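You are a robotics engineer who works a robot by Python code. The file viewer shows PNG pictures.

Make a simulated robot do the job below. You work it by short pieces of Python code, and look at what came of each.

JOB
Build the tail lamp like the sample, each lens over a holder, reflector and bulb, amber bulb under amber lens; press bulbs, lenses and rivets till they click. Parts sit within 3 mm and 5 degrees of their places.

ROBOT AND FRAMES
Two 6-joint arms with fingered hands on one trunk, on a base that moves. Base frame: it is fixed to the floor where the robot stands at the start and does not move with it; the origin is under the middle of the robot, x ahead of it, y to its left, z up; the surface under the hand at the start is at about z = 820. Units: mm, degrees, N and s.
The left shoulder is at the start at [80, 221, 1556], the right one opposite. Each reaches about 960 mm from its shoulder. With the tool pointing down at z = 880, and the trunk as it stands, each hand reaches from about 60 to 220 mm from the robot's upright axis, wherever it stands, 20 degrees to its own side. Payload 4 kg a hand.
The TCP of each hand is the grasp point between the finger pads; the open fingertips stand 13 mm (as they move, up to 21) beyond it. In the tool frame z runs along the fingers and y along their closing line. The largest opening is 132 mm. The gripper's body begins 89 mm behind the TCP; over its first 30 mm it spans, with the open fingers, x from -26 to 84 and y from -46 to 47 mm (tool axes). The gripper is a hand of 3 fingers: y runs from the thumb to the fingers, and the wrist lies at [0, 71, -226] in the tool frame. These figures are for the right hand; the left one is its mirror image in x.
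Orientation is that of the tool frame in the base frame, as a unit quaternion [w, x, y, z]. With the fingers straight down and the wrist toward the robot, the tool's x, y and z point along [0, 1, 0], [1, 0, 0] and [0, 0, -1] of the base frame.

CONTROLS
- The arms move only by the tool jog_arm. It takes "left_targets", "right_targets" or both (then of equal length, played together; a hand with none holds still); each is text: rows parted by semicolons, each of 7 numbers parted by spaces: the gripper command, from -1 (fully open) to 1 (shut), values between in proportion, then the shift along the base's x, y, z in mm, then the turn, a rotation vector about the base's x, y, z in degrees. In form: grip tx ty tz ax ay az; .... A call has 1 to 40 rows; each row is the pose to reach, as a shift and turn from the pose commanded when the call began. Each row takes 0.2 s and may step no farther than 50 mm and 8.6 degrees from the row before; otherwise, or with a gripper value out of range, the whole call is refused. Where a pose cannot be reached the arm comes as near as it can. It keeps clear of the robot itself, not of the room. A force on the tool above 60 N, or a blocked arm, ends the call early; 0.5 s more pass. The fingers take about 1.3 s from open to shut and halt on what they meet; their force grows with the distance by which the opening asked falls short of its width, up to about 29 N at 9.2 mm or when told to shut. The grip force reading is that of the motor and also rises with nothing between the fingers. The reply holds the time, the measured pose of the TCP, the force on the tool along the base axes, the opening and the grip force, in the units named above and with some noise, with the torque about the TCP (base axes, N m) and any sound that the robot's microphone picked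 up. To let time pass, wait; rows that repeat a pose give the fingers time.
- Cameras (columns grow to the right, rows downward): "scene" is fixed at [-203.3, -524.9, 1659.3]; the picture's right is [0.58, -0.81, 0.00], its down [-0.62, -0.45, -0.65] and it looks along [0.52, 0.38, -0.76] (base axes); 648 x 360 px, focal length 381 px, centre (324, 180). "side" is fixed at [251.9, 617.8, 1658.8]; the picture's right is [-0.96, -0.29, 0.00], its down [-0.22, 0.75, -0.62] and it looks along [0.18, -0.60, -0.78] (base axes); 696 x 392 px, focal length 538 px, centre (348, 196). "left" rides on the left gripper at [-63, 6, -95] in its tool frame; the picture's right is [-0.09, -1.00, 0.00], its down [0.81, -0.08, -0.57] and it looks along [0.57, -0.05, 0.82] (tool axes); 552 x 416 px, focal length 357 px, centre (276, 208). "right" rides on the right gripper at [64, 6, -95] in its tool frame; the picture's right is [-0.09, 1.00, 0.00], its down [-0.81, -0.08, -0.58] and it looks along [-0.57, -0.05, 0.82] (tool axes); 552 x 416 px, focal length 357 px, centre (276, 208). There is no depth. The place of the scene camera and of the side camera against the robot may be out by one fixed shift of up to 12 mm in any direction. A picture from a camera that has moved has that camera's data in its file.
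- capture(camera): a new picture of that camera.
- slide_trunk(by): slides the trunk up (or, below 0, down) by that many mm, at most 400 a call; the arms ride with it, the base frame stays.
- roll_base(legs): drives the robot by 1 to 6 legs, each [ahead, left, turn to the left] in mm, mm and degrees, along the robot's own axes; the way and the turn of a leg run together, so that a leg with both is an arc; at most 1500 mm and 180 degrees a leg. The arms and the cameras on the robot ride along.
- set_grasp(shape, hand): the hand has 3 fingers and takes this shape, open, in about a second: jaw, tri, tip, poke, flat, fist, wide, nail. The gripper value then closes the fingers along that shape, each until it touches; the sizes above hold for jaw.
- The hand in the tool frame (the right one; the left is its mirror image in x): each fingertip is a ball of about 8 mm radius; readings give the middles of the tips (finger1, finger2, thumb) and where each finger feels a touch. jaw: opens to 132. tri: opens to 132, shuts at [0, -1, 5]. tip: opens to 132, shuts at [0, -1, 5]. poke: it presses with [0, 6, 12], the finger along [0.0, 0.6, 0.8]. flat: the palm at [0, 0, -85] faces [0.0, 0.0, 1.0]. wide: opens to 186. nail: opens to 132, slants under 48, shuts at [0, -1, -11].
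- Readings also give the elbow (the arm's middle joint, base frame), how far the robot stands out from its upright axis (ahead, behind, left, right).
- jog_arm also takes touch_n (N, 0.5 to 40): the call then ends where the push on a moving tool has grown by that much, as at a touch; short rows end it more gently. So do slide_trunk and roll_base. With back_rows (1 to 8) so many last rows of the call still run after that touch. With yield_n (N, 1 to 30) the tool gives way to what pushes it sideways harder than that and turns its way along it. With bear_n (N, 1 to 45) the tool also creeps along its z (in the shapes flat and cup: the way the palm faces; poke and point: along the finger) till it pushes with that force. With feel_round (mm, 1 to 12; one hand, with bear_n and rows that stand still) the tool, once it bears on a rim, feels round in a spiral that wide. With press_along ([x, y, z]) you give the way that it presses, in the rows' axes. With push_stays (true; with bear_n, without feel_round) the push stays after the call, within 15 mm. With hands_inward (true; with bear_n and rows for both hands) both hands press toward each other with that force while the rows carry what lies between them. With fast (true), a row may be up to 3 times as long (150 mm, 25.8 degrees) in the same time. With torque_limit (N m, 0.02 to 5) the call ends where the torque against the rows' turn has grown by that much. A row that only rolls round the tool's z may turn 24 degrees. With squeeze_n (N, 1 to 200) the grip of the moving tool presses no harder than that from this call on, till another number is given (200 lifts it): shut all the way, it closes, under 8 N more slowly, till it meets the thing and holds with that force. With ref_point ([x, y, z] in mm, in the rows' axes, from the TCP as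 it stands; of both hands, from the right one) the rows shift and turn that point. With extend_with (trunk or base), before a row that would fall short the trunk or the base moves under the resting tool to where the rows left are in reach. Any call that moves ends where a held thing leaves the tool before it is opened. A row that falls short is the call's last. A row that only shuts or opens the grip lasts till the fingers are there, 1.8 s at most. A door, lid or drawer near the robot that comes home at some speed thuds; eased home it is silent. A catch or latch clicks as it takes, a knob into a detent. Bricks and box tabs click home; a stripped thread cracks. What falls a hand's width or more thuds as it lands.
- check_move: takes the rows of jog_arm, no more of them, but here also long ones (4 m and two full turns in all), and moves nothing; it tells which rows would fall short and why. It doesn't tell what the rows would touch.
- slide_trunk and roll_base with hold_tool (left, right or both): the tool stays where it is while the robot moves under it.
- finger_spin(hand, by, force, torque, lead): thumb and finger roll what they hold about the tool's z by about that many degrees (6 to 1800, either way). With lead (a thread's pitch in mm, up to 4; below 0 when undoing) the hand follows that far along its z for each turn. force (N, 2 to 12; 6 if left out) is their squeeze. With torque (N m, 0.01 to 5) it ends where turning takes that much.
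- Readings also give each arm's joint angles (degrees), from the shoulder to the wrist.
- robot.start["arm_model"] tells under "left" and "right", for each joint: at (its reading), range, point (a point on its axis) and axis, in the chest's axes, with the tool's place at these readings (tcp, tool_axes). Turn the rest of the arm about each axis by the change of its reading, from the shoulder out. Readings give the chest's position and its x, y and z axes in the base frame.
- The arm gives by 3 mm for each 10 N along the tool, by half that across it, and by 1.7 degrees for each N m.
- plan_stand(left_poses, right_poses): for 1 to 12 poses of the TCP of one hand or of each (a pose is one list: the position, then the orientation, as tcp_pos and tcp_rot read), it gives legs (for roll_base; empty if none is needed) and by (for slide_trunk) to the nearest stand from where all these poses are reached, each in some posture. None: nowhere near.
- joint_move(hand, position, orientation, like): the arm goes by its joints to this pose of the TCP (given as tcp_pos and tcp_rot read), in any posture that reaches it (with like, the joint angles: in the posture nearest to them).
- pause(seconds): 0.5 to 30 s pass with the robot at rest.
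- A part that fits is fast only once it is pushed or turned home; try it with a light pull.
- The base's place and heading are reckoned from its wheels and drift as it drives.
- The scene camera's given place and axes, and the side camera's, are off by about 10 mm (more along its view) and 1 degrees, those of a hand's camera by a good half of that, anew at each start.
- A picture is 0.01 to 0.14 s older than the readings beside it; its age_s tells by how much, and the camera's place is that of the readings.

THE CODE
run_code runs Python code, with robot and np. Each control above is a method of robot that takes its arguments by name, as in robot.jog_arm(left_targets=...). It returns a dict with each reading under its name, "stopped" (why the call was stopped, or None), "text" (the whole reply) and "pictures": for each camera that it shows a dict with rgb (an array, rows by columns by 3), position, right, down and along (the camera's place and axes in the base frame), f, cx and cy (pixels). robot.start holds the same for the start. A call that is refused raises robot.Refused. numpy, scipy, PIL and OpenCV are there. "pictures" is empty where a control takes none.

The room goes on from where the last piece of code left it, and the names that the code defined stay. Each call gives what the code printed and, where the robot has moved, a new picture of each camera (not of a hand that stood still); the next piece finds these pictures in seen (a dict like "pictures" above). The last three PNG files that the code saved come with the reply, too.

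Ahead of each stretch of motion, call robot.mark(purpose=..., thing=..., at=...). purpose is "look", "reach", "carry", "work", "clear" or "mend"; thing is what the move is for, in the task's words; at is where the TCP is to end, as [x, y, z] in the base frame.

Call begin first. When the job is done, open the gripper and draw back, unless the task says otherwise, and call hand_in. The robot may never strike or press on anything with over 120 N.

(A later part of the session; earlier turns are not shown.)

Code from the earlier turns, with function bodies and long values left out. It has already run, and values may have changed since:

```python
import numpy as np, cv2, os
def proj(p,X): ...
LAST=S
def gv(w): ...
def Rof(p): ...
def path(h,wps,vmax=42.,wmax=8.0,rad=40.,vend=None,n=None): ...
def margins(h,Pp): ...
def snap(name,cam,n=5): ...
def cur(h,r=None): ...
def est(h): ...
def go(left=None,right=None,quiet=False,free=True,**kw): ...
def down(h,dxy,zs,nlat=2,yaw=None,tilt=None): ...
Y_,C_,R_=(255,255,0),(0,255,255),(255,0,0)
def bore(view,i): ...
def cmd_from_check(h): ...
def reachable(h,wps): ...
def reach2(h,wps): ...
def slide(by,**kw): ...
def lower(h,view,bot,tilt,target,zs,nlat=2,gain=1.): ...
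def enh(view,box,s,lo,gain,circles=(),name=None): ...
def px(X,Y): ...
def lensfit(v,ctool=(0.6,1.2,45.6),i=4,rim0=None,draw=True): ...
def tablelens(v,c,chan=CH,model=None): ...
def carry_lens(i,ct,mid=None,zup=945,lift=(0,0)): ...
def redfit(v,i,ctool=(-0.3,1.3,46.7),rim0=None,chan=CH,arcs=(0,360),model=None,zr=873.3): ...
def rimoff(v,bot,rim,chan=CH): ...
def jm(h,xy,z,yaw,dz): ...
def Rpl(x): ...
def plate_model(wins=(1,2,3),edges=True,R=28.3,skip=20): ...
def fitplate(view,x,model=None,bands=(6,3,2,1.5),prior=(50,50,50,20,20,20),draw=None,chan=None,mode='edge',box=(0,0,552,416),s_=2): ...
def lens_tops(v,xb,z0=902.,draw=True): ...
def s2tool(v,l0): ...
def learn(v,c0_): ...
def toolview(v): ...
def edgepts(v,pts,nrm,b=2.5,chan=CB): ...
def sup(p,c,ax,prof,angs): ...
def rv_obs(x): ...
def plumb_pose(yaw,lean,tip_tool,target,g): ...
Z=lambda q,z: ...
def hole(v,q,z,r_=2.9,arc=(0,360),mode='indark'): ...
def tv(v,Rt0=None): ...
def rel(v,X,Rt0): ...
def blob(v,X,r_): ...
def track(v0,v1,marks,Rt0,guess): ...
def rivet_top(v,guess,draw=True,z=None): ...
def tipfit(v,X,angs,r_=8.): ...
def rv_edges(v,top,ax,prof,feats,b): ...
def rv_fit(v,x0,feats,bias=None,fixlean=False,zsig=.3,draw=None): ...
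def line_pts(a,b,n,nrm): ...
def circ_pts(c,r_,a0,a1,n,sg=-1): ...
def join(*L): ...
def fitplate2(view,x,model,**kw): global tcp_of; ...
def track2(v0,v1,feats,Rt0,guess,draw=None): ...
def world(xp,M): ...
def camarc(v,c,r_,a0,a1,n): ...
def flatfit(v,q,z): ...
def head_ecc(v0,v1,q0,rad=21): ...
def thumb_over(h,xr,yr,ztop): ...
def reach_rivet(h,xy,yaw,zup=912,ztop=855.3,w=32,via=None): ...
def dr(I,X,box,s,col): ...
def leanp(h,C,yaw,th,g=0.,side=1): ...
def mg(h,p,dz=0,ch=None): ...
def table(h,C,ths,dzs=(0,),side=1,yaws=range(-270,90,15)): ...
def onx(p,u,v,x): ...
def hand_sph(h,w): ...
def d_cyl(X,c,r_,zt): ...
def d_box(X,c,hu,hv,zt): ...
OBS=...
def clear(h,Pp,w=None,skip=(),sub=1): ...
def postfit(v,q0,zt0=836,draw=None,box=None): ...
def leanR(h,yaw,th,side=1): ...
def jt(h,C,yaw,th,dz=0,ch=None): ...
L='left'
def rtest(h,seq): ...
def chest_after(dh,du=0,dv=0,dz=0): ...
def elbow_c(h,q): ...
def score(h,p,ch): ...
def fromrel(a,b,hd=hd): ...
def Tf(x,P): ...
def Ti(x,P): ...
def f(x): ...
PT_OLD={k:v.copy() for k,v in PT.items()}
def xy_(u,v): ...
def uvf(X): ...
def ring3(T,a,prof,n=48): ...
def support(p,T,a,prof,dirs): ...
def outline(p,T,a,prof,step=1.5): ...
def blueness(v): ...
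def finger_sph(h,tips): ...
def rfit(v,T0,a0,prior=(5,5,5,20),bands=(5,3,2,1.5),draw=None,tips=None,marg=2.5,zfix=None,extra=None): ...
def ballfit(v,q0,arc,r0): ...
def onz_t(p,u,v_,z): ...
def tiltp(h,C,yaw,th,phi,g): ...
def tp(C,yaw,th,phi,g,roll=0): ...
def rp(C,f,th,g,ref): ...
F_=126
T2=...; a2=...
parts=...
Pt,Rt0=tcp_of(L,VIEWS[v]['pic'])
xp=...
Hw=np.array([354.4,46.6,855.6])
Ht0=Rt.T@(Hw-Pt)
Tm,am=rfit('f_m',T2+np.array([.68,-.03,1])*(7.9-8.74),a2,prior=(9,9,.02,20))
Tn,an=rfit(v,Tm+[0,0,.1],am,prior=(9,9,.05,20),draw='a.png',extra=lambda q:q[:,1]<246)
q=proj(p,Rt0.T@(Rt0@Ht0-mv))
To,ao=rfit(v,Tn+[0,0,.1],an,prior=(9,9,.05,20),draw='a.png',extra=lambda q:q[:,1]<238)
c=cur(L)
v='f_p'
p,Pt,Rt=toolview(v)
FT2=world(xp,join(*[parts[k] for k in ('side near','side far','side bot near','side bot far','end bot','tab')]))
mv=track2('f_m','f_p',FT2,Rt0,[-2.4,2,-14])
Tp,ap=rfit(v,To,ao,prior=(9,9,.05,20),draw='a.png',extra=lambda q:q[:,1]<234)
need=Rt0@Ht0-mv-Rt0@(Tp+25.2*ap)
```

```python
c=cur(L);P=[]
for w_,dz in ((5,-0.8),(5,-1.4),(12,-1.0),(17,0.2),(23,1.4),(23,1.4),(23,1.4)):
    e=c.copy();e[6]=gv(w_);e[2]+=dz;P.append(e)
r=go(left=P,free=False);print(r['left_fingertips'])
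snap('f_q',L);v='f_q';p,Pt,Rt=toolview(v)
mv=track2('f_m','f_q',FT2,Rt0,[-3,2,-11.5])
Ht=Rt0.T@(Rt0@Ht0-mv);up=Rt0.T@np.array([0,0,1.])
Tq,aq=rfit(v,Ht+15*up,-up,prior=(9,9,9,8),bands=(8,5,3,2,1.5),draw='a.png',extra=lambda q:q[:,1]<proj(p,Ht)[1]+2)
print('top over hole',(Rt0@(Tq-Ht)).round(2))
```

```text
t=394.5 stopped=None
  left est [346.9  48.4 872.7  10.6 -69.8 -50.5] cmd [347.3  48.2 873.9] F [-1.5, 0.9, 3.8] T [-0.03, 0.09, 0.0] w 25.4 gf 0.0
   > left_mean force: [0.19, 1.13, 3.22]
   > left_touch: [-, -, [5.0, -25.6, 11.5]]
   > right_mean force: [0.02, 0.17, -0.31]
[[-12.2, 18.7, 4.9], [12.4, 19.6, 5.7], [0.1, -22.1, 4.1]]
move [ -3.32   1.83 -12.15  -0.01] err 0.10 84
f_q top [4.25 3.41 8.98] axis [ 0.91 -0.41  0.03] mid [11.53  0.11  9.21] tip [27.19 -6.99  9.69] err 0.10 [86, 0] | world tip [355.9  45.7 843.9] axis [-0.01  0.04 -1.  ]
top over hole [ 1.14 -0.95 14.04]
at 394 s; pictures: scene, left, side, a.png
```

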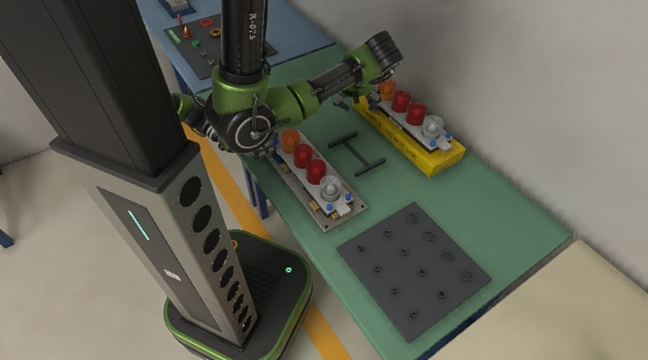

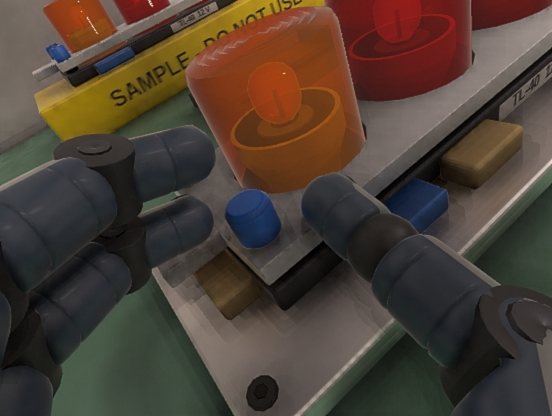

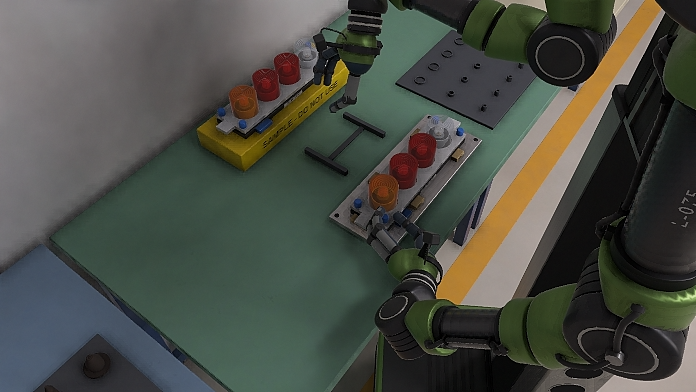

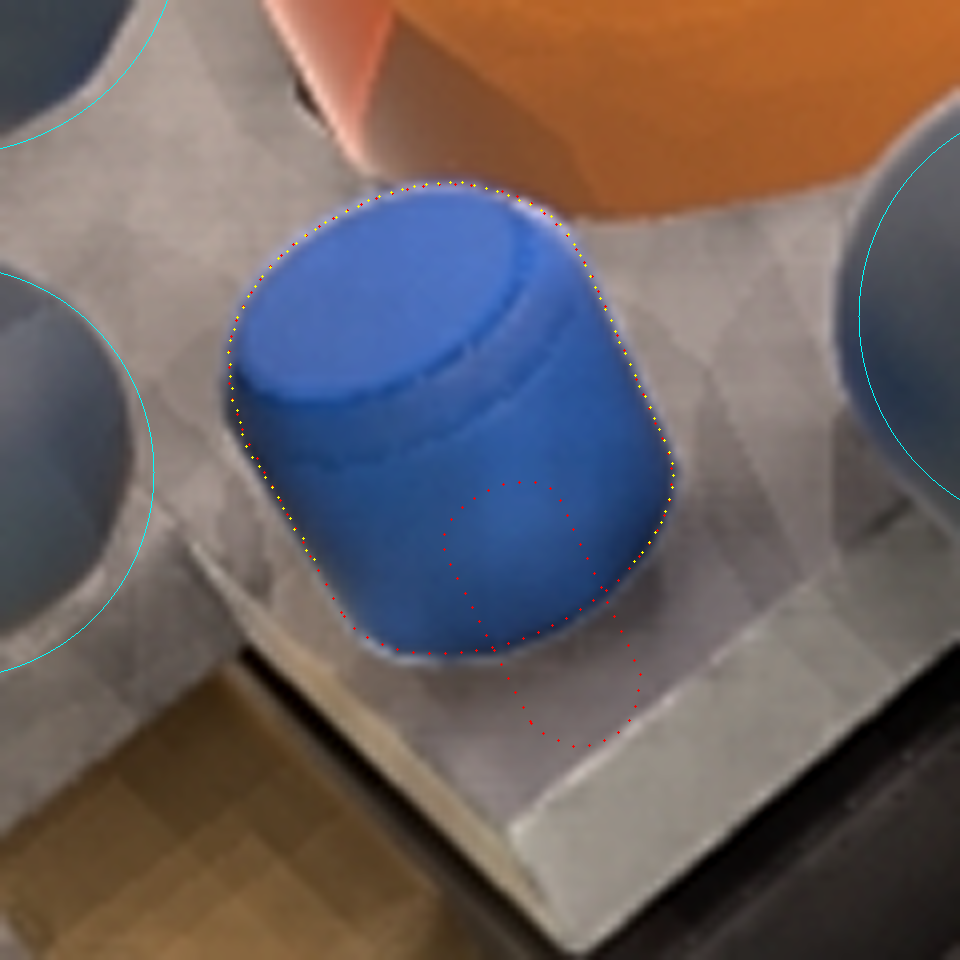

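```python
c0=cur(L);g=gv(23);TH=np.array([0,-21.3,4.])
Tc=c0[:3]+Rof(c0)@TH
top=c0[:3]+Rof(c0)@Tq+np.array([-0.6,0.5,0.5]);print('thumb',Tc.round(1),'top',top.round(1),(top-Tc).round(1))
fd=np.array([np.cos(np.radians(F_)),np.sin(np.radians(F_)),0])
aim=top+1.5*fd
W=[rp(Tc+[0,0,15],F_,78,g,TH),rp(.5*(Tc+aim)*[1,1,0]+[0,0,top[2]+17],F_,62,g,TH),rp(aim+[0,0,15.5],F_,45,g,TH)]
pl=path(L,W,rad=[5,5],wmax=7.5);OBS['H2']=lambda X:d_cyl(X,top,7.5,top[2])
ok=reachable(L,pl);print(len(pl),ok,margins(L,pl));print(clear(L,pl));print(clear(L,[Z(pl[-1],pl[-1][2]-9)],skip=('H2',)))
if ok=='ok':
    robot.mark(purpose='work',thing='rivet',at=[float(a_) for a_ in pl[-1][:3]-[0,0,7]])
    r=go(left=pl,free=False);print(r['left_fingertips'])
    snap('f_r',L);v='f_r';p,Pt,Rt=toolview(v)
    Tr,ar=rfit(v,Rt.T@(top+(est(L)-cur(L))[:3]*0-Pt),Rt.T@np.array([0,0,-1.]),prior=(9,9,4,.5),bands=(8,5,3,2,1.5),draw='a.png')
    print('top from thumb centre',(Rt@(Tr-np.array(r['left_fingertips'][2]))).round(1))
    enh(v,(0,0,552,416),2,0,1.3,name='b.png')
```

```text
thumb [333.7  34.1 864.5] top [355.8  44.4 871.4] [22.1 10.3  6.9]
8 ok 47/5 46/1 44/1 44/1 43/5 39/5 36/5 35/5
4:H2 9:H2 9:H2 8:H2 6:H2 5:H2 5:H2 4:H2
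10:bezel
t=396.7 stopped=None
  left est [373.1  55.1 895.7  10.6 -36.2 -26.4] cmd [372.6  54.  896.2] F [0.5, 0.3, 0.4] T [0.01, 0.02, -0.04] w 23.3 gf 0.0
[[-12.2, 18.7, 4.9], [12.4, 19.6, 5.7], [-0.9, -20.6, 3.9]]
f_r top [  7.03 -26.56  16.39] axis [ 0.64 -0.3   0.71] mid [ 12.12 -28.98  22.06] tip [ 23.06 -34.19  34.27] err nan [0, 0] | world tip [355.8  44.4 846.2] axis [-0.  0. -1.]
top from thumb centre [ -0.5  -2.7 -15.7]
at 397 s; pictures: scene, left, side, a.png, b.png
```

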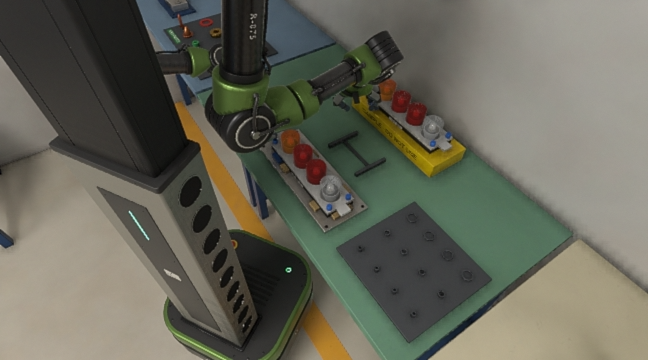

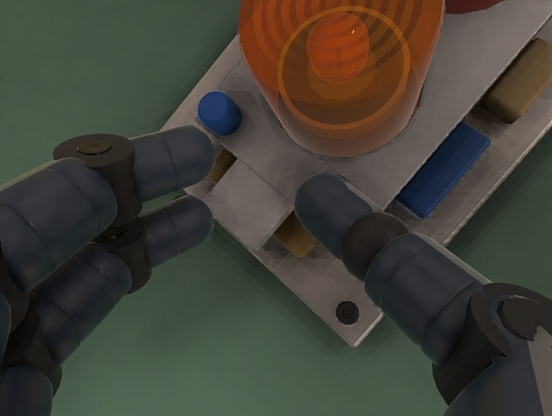

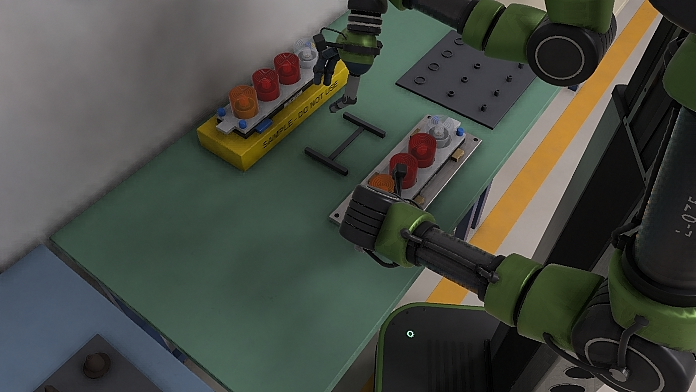

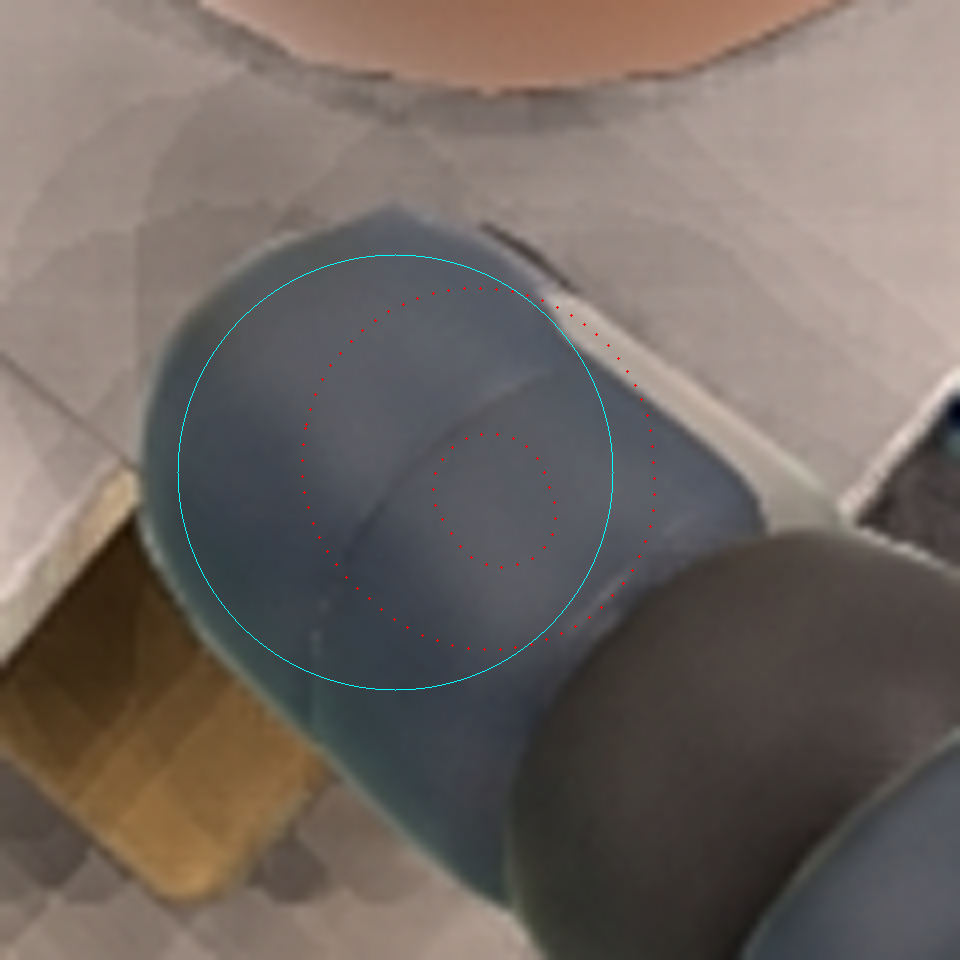

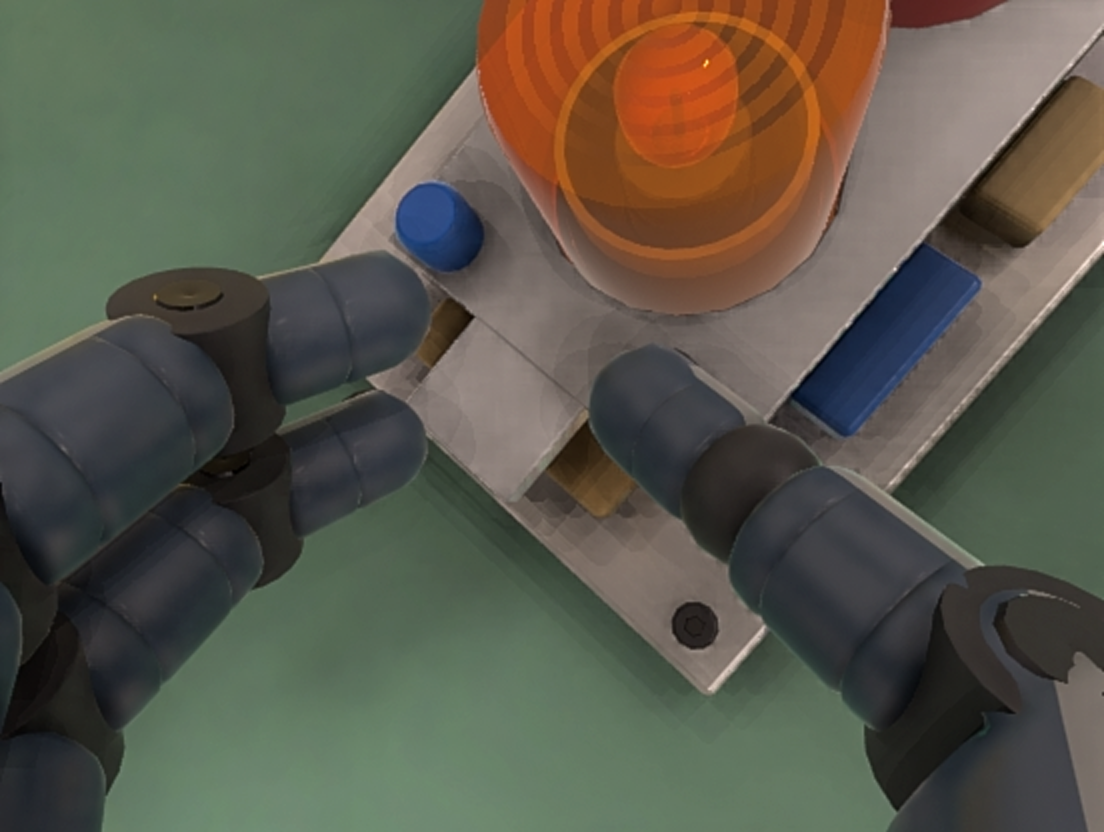

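```python
M=join(line_pts([-42,126,0],[-42,70,0],20,[-1,0,0]),line_pts([14,150,0],[-13,150,0],12,[0,1,0]),line_pts([15.3,153,0],[15.3,165,0],8,[1,0,0]),line_pts([-15.3,154,-7.5],[-15.3,170,-7.5],8,[-1,0,0]),circ_pts([-57.6,170.1,-22.3],4.9,0,345,24,1))
xq=fitplate2(v,xp,M,bands=(7,4,2.5,1.5),prior=(50,50,1,.3,.3,.3),draw='a.png')
Hn=world(xq,(np.array([[-30,140.8,0.]]),np.zeros((1,3))))[0][0]
tc=Pt+Rt@np.array([-.6,-20.6,4]);print('hole',Hn.round(1),'thumb centre',tc.round(1),'offset',(Hn-tc).round(1),'nail corner',(Rt@np.array([5,-2,8.5])).round(1))
```

```text
f_r centre [335.2  -96.7  857.85] uv [345.5  26.2 857.8] yaw,pitch(about u),roll(about v) [ 0.07 -0.44  0.14] | tool [-92.49 -89.64  97.9 ] yaw in tool 33.08 pitch -22.20 roll 33.62 err 0.21
hole [355.3  45.8 856.8] thumb centre [356.3  47.3 886.9] offset [ -1.   -1.5 -30. ] nail corner [ 1.6 -1.6 -9.8]
at 397 s; pictures: a.png
```

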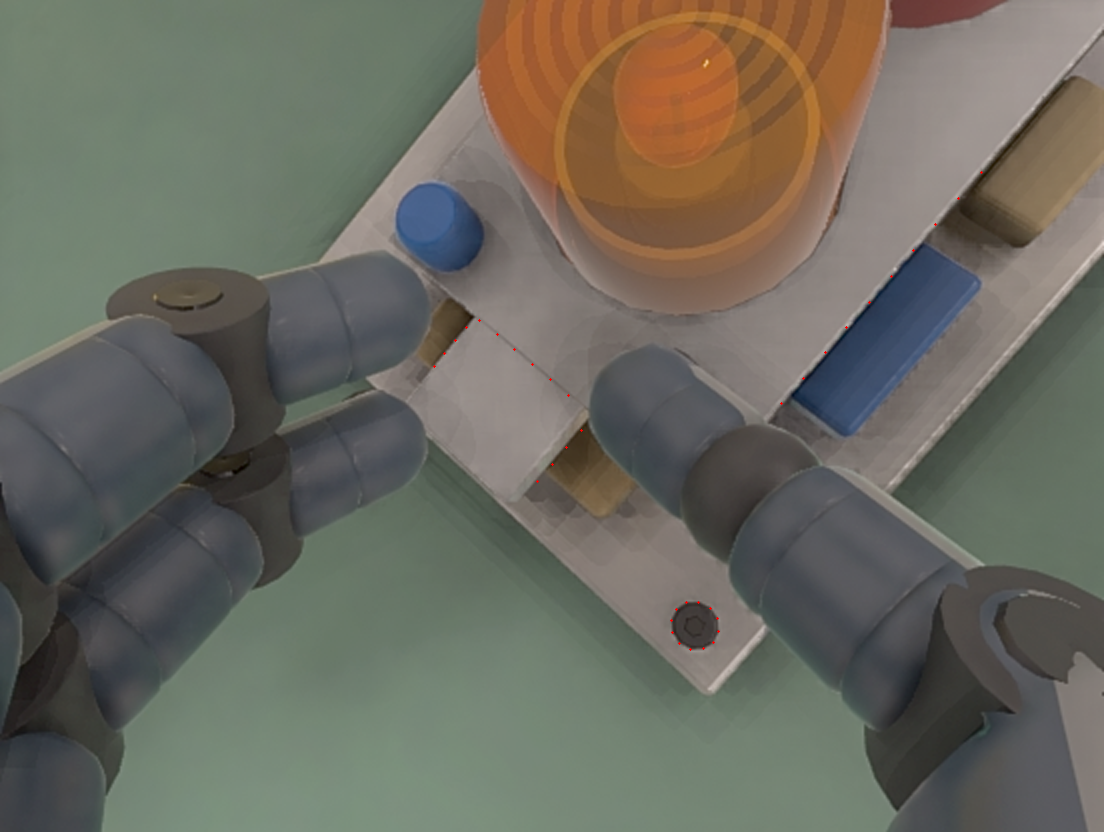

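```python
c=cur(L)
pl=down(L,(-1.8,-0.7),c[2]-np.array([2,4,5.5,7,8.5,10,11.5,13,14.5]),nlat=2)
r=go(left=pl,touch_n=14);print(r['left_fingertips'])
snap('f_s',L);enh('f_s',(0,0,552,416),2,0,1.3,name='a.png')
```

```text
t=399.0 stopped=stopped in row 9 (left hand): the force on the tool changed by as much as was asked; the commanded pose now lies on the row's line, as far along as the tool got
  left est [370.8  54.6 889.9  10.7 -36.9 -26.3] cmd [370.8  54.6 889.9] F [1.2, 2.5, 5.3] T [-0.02, 0.03, -0.03] w 22.4 gf 0.1
   > left_touch: [-, -, [5.1, -21.1, 14.0]]
   > heard: snap
   > stopped in row 9 (left hand): the force on the tool changed by as much as was asked; the commanded pose now lies on the row's line, as far along as the tool got
[[-12.2, 18.7, 4.9], [12.4, 19.6, 5.7], [-0.9, -20.6, 3.9]]
at 399 s; pictures: scene, left, side, a.png
```

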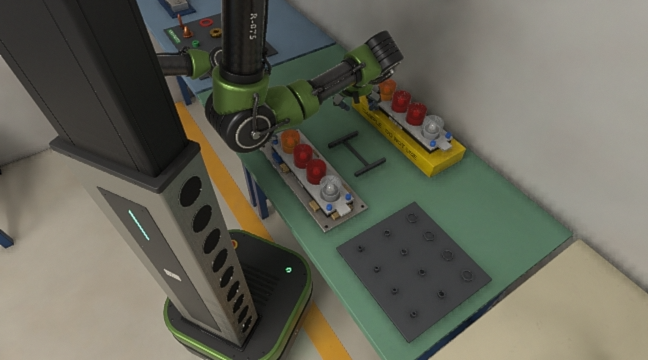

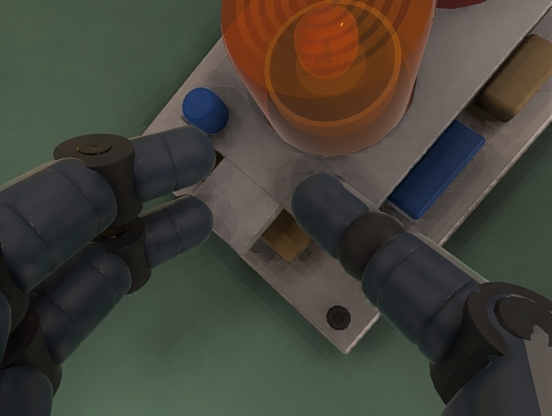

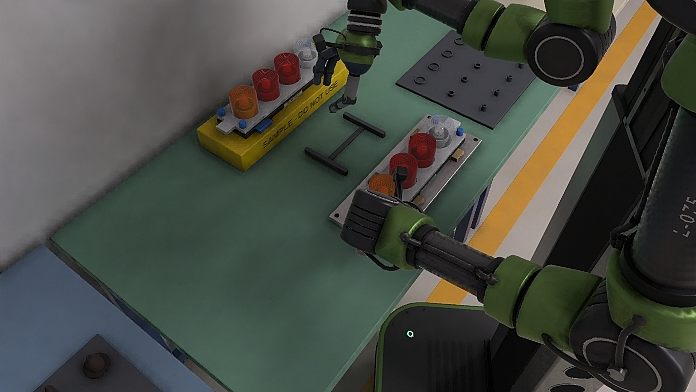

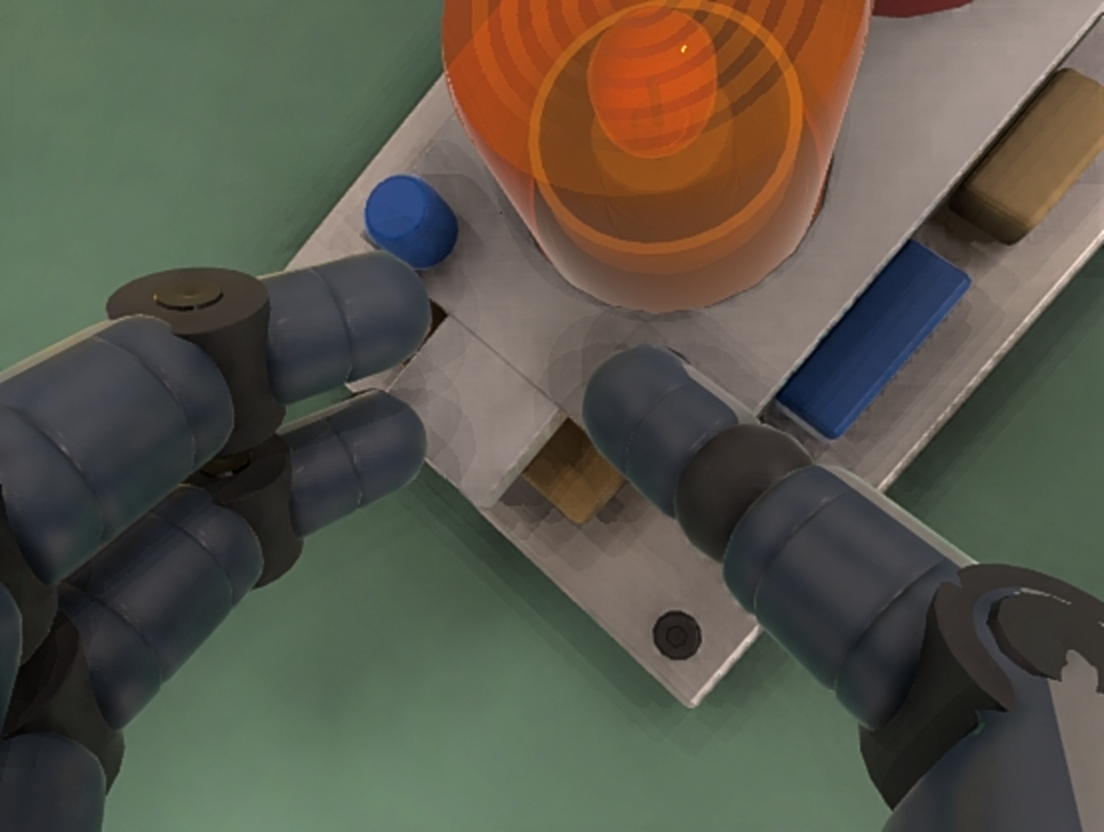

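```python
c0=cur(L)
for tgt in ((370,260,965),(350,240,960),(400,290,970)):
    W=[np.r_[c0[:3]+8*fd+[0,0,26],c0[3:6],gv(28)],np.r_[tgt,8,c0[4]*1.15,c0[5]*1.15,gv(70)]]
    pl=path(L,W,rad=[14]);ok=reachable(L,pl);print(tgt,len(pl),ok,margins(L,pl),'|',clear(L,pl))
    if ok=='ok': break
if ok=='ok':
    robot.mark(purpose='clear',thing='rivet',at=[float(a_) for a_ in pl[-1][:3]])
    r=go(left=pl)
    snap('end_L',L);enh('end_L',(0,0,552,416),2,0,1.3,name='a.png')
    snap('end_S','side',8);enh('end_S',(190,20,500,280),4,0,1.4,name='b.png')
    snap('end_C','scene',8);enh('end_C',(240,60,500,250),4,0,1.3,name='c.png')
```

```text
(370, 260, 965) 8 row 7, 8 (row 7: joint 5 at its end (1 is at the shoulder); short by 7.0 mm and 0.0 degrees; th 34/5 29/5 23/5 16/5 8/5 2/5 -2/5 -3/5 | 10:H2 32:H2 62:H2 93:table 100:table 108:table 112:table 114:table
(350, 240, 960) 8 ok 34/5 30/5 25/5 18/5 11/5 4/5 1/5 -0/5 | 9:H2 30:H2 57:H2 87:brass 97:table 103:table 107:table 109:table
t=401.0 stopped=None
  left est [349.8 240.1 958.2   8.  -41.9 -30.8] cmd [349.9 240.  959.5] F [0.4, 0.2, -0.5] T [0.02, -0.01, 0.0] w 69.8 gf 0.1
at 401 s; pictures: scene, left, side, a.png, b.png, c.png
```

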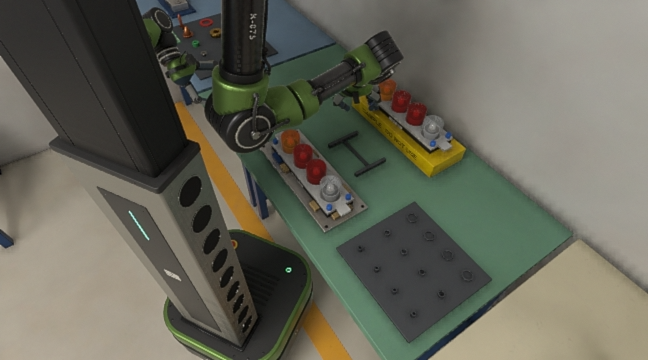

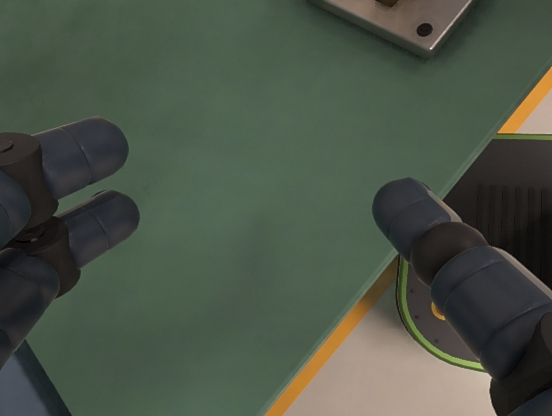

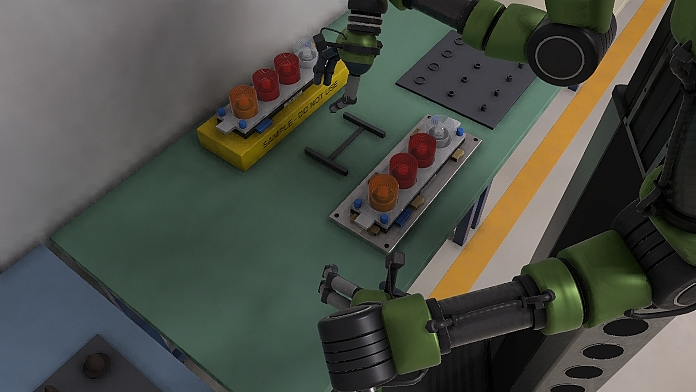

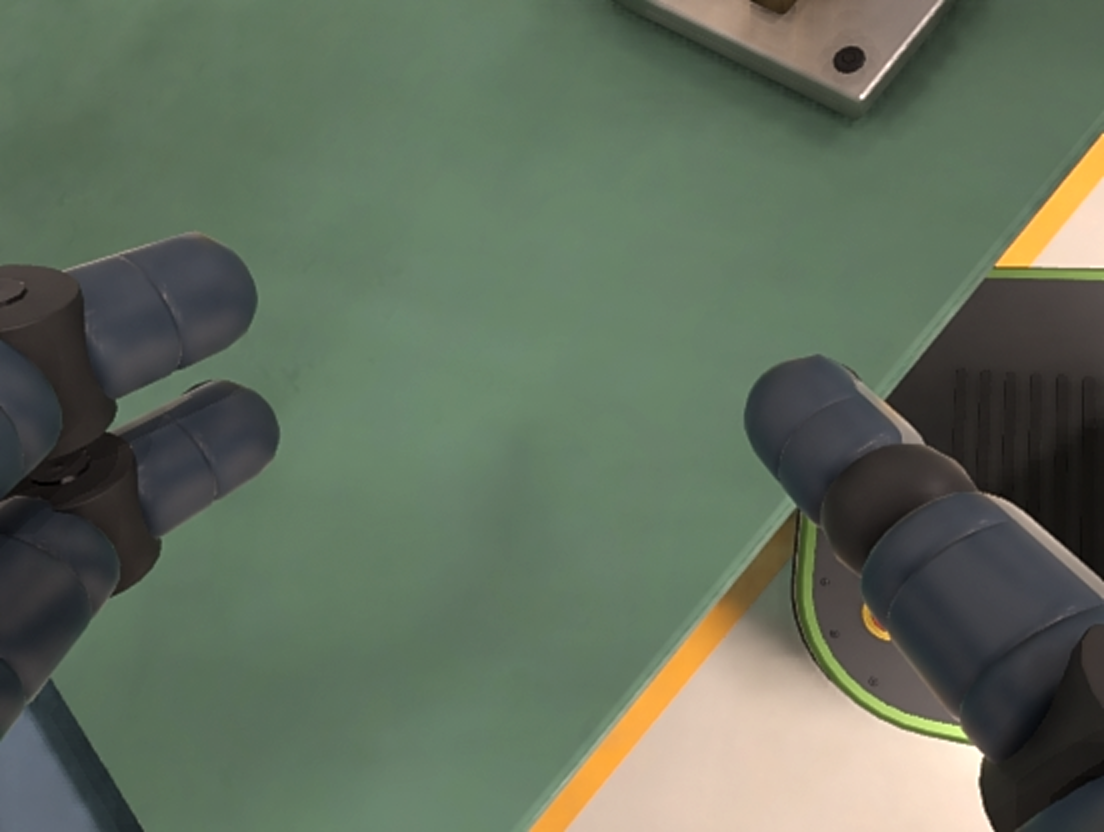

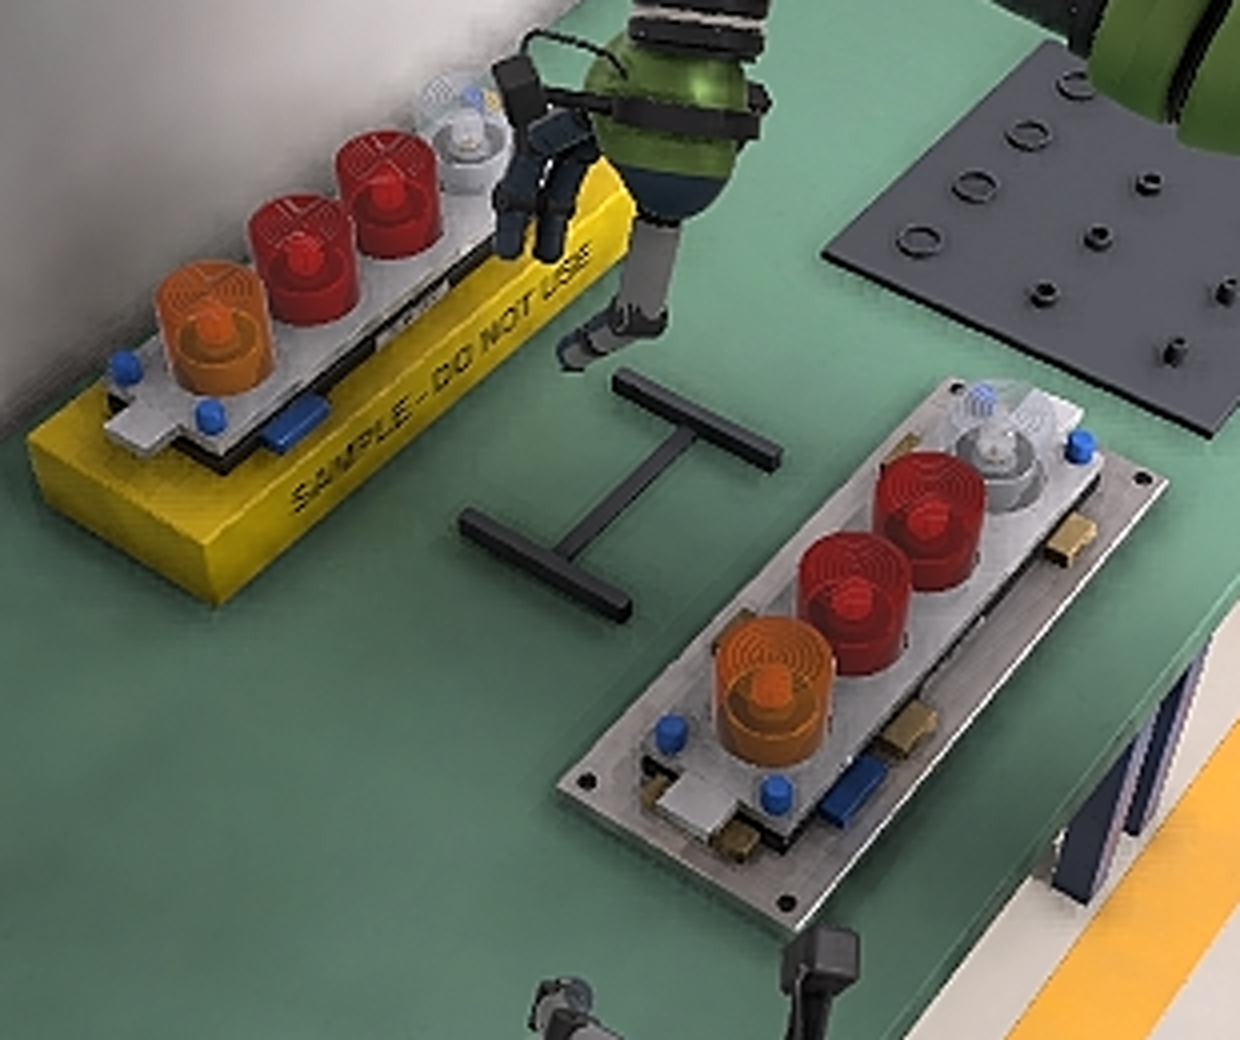

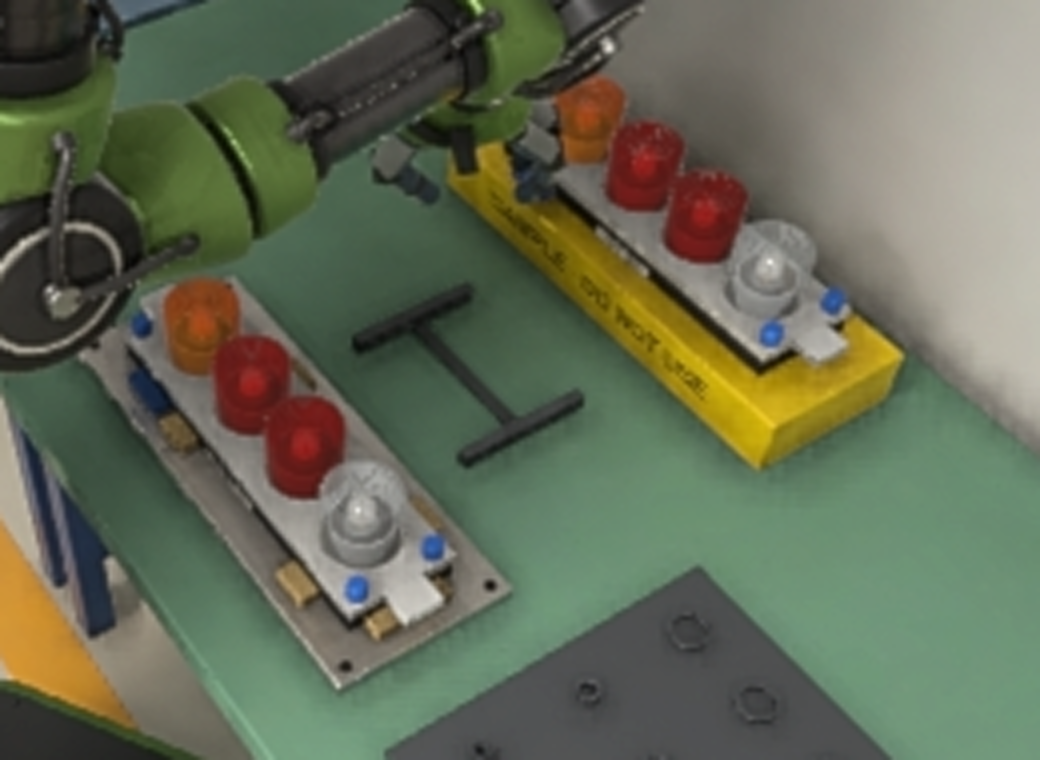

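```python
circ=[(np.r_[PT_OLD[k][:2],869.5],5.95,Y_) for k in ('H1','H2','H3','H4')]+[(np.r_[PT_OLD[k][:2],901.5],27.3,C_) for k in ('S1','S2','S3','S4')]
enh('end_S',(325,105,490,255),7,0,1.5,circ,name='a.png')
print(LAST['left_width'],LAST['right_width'],LAST['left_ft_force'],LAST['right_ft_force'])
print(clear('left',est('left')),clear('right',est('right')))
```

```text
69.8 48.7 [0.4, 0.2, -0.5] [-0.7, 0.1, 0.0]
106:table 127:S2
at 401 s; pictures: a.png
```

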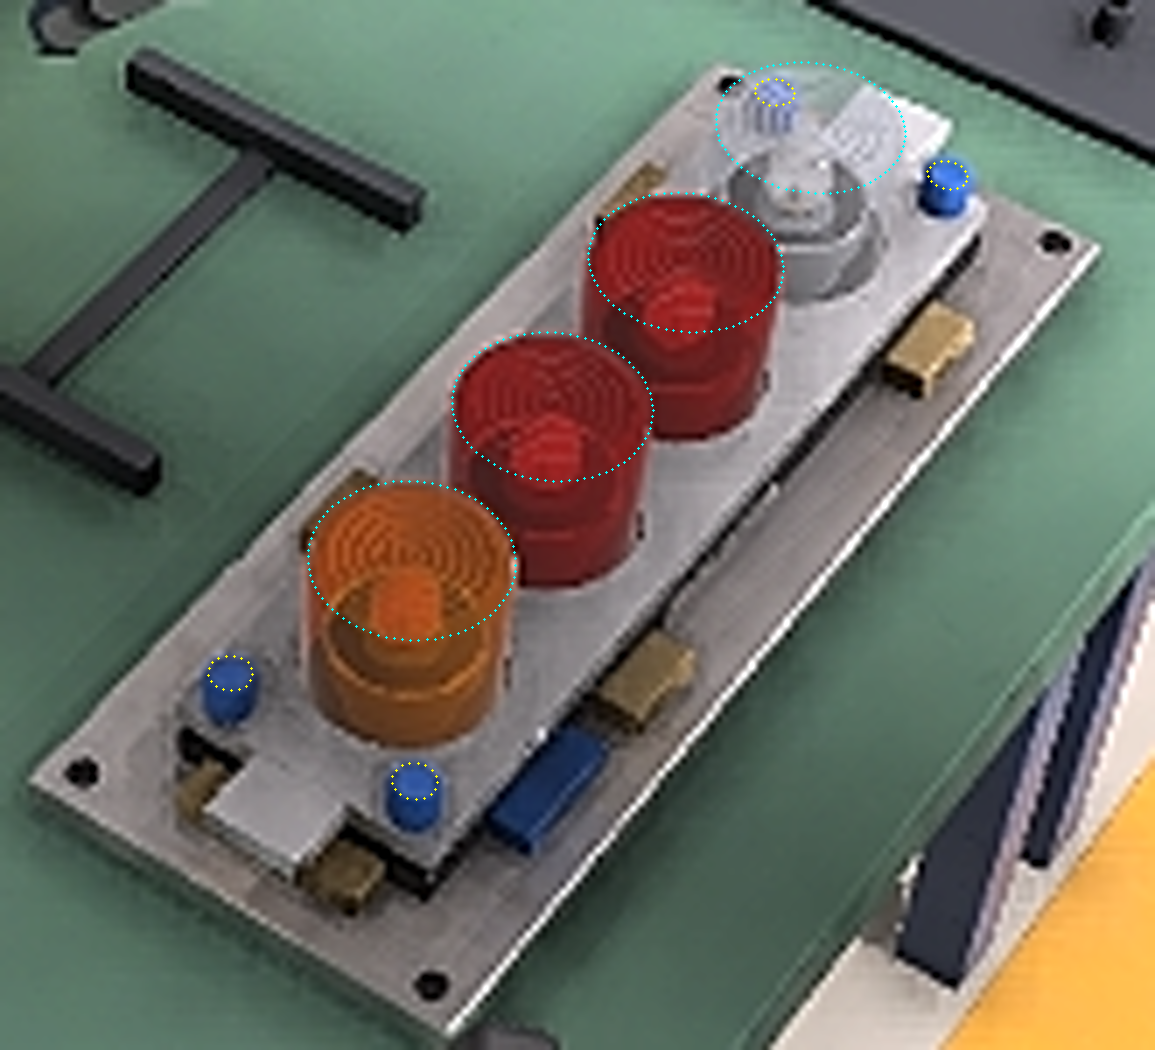

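Request:
hand_in()

```text
Handed in.
```

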